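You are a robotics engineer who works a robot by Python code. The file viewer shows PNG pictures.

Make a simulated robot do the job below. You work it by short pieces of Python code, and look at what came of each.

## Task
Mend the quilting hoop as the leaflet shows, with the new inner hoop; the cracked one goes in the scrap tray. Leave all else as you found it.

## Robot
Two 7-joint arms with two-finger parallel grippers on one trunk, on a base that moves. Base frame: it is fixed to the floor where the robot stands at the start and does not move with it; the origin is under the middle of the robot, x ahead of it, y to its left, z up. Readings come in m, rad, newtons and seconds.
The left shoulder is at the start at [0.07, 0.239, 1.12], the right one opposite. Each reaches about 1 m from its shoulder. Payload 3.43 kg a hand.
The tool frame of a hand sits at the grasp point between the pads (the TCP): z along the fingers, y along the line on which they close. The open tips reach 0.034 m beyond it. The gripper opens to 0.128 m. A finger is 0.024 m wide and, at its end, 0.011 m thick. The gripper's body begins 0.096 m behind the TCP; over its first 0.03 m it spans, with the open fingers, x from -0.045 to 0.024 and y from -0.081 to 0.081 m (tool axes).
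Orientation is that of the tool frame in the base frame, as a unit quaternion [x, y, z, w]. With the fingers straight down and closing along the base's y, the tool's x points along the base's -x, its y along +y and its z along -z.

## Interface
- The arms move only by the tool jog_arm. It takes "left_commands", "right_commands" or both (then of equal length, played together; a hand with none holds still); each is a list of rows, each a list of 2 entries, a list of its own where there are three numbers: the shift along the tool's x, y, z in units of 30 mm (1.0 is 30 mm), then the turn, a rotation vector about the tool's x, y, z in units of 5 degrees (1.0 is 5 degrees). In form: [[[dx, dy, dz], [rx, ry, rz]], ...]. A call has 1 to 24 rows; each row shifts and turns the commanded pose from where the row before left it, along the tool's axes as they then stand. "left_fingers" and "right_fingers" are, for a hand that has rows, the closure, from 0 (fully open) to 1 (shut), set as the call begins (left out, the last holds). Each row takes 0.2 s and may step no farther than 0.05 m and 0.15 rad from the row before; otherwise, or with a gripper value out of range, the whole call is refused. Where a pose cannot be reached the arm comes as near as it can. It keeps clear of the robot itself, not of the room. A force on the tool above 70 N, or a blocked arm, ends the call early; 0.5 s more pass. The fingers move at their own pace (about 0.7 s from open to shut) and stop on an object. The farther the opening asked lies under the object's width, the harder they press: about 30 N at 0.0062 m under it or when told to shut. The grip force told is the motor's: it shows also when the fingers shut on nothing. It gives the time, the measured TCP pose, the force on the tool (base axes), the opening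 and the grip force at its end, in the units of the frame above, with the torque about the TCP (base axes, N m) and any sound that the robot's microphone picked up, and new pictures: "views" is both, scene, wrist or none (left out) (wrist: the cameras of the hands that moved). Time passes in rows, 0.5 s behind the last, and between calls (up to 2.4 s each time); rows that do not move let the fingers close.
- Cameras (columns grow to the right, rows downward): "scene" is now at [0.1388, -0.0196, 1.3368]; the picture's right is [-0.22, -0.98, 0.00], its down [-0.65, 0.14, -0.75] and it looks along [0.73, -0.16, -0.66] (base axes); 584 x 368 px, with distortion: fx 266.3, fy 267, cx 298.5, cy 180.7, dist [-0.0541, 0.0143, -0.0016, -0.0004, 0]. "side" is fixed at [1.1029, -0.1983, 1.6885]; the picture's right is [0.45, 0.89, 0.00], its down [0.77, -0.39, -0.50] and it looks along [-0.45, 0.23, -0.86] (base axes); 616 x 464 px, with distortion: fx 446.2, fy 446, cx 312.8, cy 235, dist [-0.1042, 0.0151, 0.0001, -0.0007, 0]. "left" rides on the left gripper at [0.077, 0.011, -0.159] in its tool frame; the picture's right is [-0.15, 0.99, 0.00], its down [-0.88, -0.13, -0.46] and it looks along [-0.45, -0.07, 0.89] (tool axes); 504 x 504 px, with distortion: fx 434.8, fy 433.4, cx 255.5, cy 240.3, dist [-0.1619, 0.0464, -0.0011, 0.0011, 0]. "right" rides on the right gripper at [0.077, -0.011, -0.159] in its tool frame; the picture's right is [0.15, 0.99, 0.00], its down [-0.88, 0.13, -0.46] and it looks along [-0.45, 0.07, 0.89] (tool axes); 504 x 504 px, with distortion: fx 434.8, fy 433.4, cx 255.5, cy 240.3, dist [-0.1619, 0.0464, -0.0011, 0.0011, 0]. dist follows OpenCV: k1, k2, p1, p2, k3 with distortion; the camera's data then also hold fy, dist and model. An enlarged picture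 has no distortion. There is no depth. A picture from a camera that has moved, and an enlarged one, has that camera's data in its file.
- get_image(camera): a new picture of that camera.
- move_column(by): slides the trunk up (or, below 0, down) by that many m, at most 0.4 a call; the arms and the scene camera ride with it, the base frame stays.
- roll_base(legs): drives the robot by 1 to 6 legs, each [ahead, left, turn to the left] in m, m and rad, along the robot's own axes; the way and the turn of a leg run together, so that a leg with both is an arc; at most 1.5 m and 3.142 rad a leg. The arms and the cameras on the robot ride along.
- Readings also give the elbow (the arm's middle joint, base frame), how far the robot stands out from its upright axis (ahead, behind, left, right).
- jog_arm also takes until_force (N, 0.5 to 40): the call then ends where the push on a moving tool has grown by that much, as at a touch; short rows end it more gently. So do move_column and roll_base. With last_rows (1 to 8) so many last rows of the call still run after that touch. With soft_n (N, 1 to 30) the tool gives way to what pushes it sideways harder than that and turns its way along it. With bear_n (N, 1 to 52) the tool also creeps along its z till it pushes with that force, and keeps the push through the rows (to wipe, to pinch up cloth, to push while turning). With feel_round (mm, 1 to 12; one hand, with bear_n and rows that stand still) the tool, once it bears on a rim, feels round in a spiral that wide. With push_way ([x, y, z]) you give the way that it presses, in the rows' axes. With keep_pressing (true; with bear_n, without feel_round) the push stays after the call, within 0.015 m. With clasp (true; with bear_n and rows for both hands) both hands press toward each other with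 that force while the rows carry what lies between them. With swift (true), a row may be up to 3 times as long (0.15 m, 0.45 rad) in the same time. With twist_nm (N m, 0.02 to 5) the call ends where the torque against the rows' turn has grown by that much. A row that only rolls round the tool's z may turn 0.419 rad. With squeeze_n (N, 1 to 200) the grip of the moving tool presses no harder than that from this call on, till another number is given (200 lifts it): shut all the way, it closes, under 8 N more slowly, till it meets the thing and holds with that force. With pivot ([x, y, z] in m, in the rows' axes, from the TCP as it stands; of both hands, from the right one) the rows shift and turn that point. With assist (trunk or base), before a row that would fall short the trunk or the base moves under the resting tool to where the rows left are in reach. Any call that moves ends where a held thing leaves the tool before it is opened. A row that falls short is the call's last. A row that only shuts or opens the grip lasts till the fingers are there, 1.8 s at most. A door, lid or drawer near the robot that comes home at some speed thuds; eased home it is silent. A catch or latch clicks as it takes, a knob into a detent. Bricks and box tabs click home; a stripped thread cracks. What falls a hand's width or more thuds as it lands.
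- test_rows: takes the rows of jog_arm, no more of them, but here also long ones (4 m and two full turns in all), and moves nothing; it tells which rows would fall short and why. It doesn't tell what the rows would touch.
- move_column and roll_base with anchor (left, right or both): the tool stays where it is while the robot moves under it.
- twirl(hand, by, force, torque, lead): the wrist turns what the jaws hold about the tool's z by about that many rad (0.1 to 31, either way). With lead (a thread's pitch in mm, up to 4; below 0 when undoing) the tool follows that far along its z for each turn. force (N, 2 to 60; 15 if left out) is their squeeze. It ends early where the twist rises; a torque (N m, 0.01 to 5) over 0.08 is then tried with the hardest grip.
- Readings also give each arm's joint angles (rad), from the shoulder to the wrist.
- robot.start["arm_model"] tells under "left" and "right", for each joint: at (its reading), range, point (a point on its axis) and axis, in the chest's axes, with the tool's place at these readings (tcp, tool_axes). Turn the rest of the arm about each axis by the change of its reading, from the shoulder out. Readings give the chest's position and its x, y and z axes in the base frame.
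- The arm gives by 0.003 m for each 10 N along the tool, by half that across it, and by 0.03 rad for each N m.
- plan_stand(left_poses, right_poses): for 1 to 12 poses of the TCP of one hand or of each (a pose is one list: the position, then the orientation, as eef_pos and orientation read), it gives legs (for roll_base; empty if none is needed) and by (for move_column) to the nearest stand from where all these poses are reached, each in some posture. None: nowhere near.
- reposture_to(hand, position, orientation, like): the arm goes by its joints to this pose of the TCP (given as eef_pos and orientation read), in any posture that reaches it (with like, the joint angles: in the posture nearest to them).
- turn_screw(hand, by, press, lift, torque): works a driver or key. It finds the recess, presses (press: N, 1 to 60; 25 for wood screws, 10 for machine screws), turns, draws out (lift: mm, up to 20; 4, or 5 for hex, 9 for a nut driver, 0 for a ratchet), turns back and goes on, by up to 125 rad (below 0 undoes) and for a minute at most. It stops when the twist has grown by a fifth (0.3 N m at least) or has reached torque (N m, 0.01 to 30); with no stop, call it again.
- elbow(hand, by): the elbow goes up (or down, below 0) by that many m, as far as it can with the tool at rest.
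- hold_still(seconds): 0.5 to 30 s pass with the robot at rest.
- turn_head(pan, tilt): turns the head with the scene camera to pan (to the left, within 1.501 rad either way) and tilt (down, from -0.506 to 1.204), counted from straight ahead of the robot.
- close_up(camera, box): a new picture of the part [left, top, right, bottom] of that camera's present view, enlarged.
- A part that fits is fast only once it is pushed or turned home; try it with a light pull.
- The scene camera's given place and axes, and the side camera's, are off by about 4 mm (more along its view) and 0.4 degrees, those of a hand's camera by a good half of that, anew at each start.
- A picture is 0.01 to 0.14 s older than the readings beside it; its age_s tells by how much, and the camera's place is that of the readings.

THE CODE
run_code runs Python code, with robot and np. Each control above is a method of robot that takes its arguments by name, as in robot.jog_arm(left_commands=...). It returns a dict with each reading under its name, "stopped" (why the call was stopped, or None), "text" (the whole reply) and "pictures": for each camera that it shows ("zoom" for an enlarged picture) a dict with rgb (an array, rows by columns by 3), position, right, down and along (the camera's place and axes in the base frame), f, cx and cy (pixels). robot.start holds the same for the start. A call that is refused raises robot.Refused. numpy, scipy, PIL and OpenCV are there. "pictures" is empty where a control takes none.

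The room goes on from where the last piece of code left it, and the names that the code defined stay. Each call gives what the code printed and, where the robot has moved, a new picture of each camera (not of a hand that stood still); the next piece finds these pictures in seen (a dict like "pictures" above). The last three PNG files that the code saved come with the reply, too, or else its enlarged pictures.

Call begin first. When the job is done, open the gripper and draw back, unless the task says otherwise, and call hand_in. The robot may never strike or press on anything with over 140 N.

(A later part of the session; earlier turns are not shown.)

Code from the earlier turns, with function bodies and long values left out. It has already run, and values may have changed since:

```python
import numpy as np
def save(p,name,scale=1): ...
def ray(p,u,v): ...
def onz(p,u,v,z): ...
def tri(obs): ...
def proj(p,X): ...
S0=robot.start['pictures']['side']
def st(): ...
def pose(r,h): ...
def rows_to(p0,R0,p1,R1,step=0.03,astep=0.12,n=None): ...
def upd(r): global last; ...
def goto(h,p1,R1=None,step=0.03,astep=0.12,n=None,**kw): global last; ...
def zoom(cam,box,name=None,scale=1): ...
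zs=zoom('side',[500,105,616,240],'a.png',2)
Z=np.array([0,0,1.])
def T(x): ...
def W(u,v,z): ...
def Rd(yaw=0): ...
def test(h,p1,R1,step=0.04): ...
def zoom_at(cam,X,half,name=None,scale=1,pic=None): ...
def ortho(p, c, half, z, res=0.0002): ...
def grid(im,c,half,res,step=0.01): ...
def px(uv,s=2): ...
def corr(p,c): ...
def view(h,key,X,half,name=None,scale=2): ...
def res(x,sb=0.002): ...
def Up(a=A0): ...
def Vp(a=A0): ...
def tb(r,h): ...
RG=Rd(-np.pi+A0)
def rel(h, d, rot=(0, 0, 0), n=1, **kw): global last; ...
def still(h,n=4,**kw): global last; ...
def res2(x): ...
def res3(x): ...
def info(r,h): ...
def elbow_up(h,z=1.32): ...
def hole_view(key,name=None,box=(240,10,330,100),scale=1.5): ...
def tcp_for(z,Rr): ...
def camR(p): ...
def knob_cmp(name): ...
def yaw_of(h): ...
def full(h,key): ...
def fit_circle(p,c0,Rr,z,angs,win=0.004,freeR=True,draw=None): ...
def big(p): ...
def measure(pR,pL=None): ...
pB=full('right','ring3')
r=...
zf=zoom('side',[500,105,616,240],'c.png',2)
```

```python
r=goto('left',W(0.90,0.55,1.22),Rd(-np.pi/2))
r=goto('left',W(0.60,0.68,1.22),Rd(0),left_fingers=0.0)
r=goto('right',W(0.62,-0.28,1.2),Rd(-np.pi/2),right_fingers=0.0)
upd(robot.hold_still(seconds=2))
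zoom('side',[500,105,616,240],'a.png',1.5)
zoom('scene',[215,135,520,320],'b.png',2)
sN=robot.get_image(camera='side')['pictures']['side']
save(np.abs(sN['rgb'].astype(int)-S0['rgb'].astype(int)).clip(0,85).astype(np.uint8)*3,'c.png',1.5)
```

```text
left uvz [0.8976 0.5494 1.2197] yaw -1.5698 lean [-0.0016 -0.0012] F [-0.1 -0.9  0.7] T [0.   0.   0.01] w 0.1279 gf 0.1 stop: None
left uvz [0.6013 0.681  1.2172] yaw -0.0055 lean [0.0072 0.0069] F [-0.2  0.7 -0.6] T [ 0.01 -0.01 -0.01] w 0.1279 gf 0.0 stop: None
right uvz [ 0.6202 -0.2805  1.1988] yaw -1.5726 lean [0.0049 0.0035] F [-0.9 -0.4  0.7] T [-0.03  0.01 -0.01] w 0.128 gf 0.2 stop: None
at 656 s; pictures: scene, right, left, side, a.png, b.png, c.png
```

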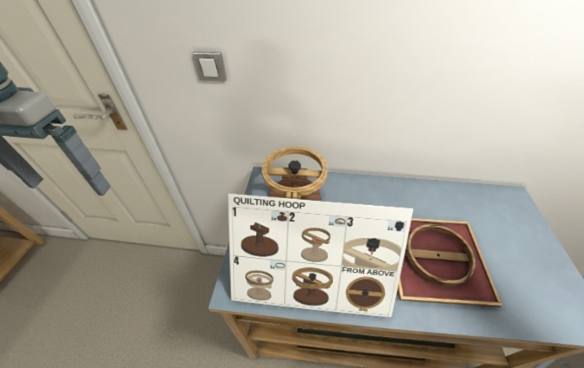

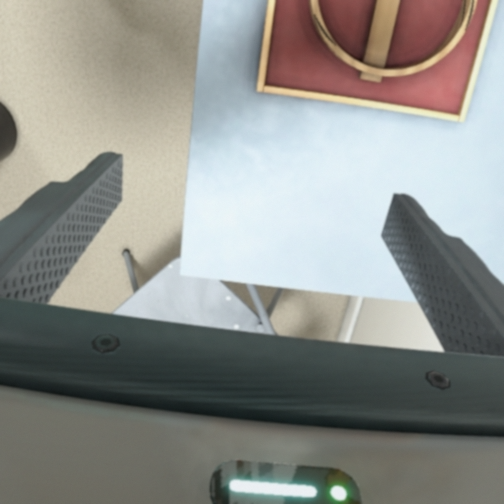

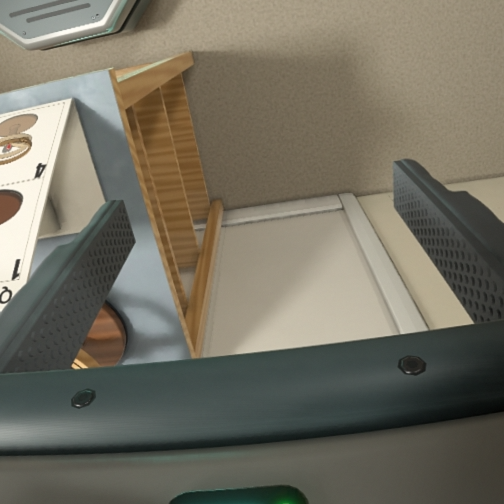

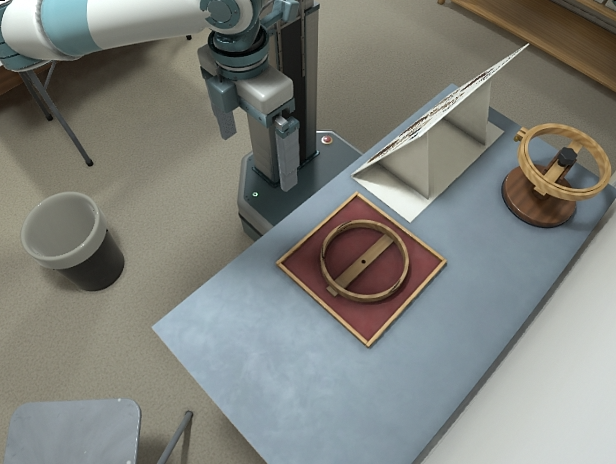

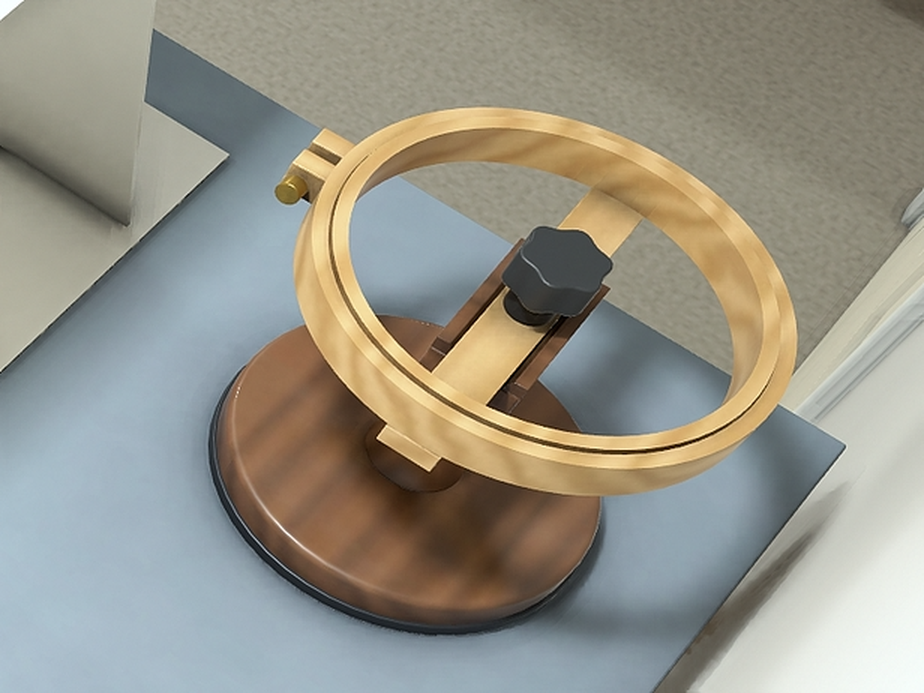

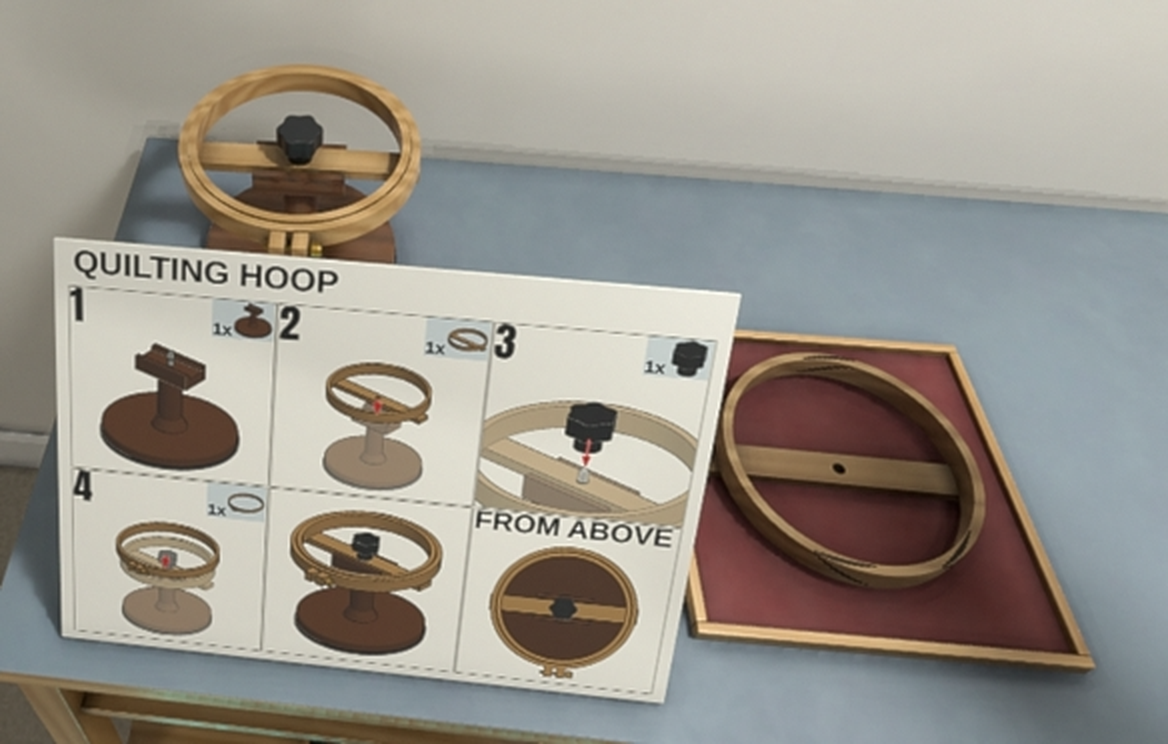

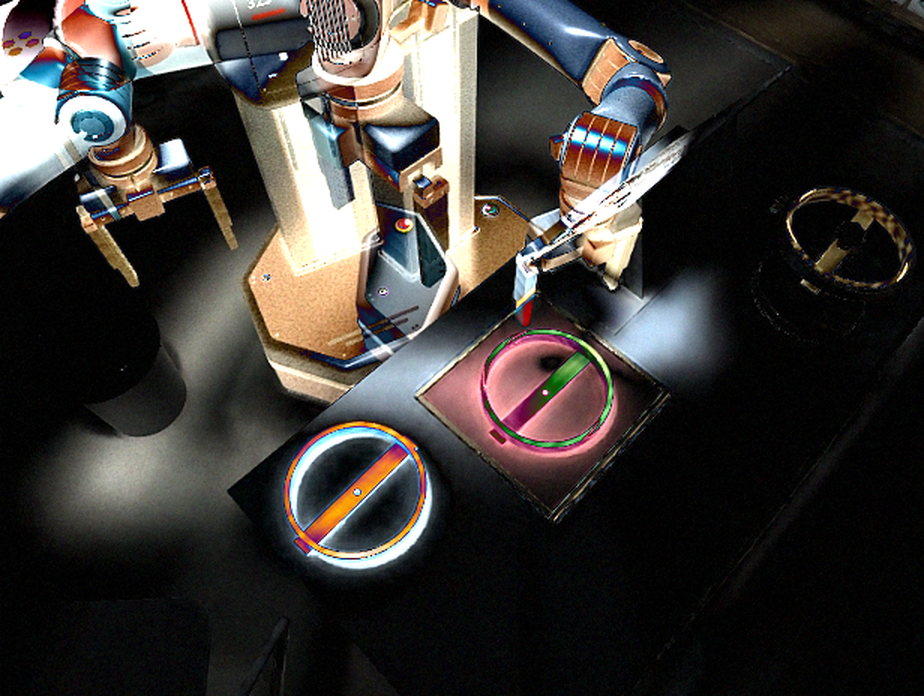

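Request:
hand_in()

```text
Handed in.
```

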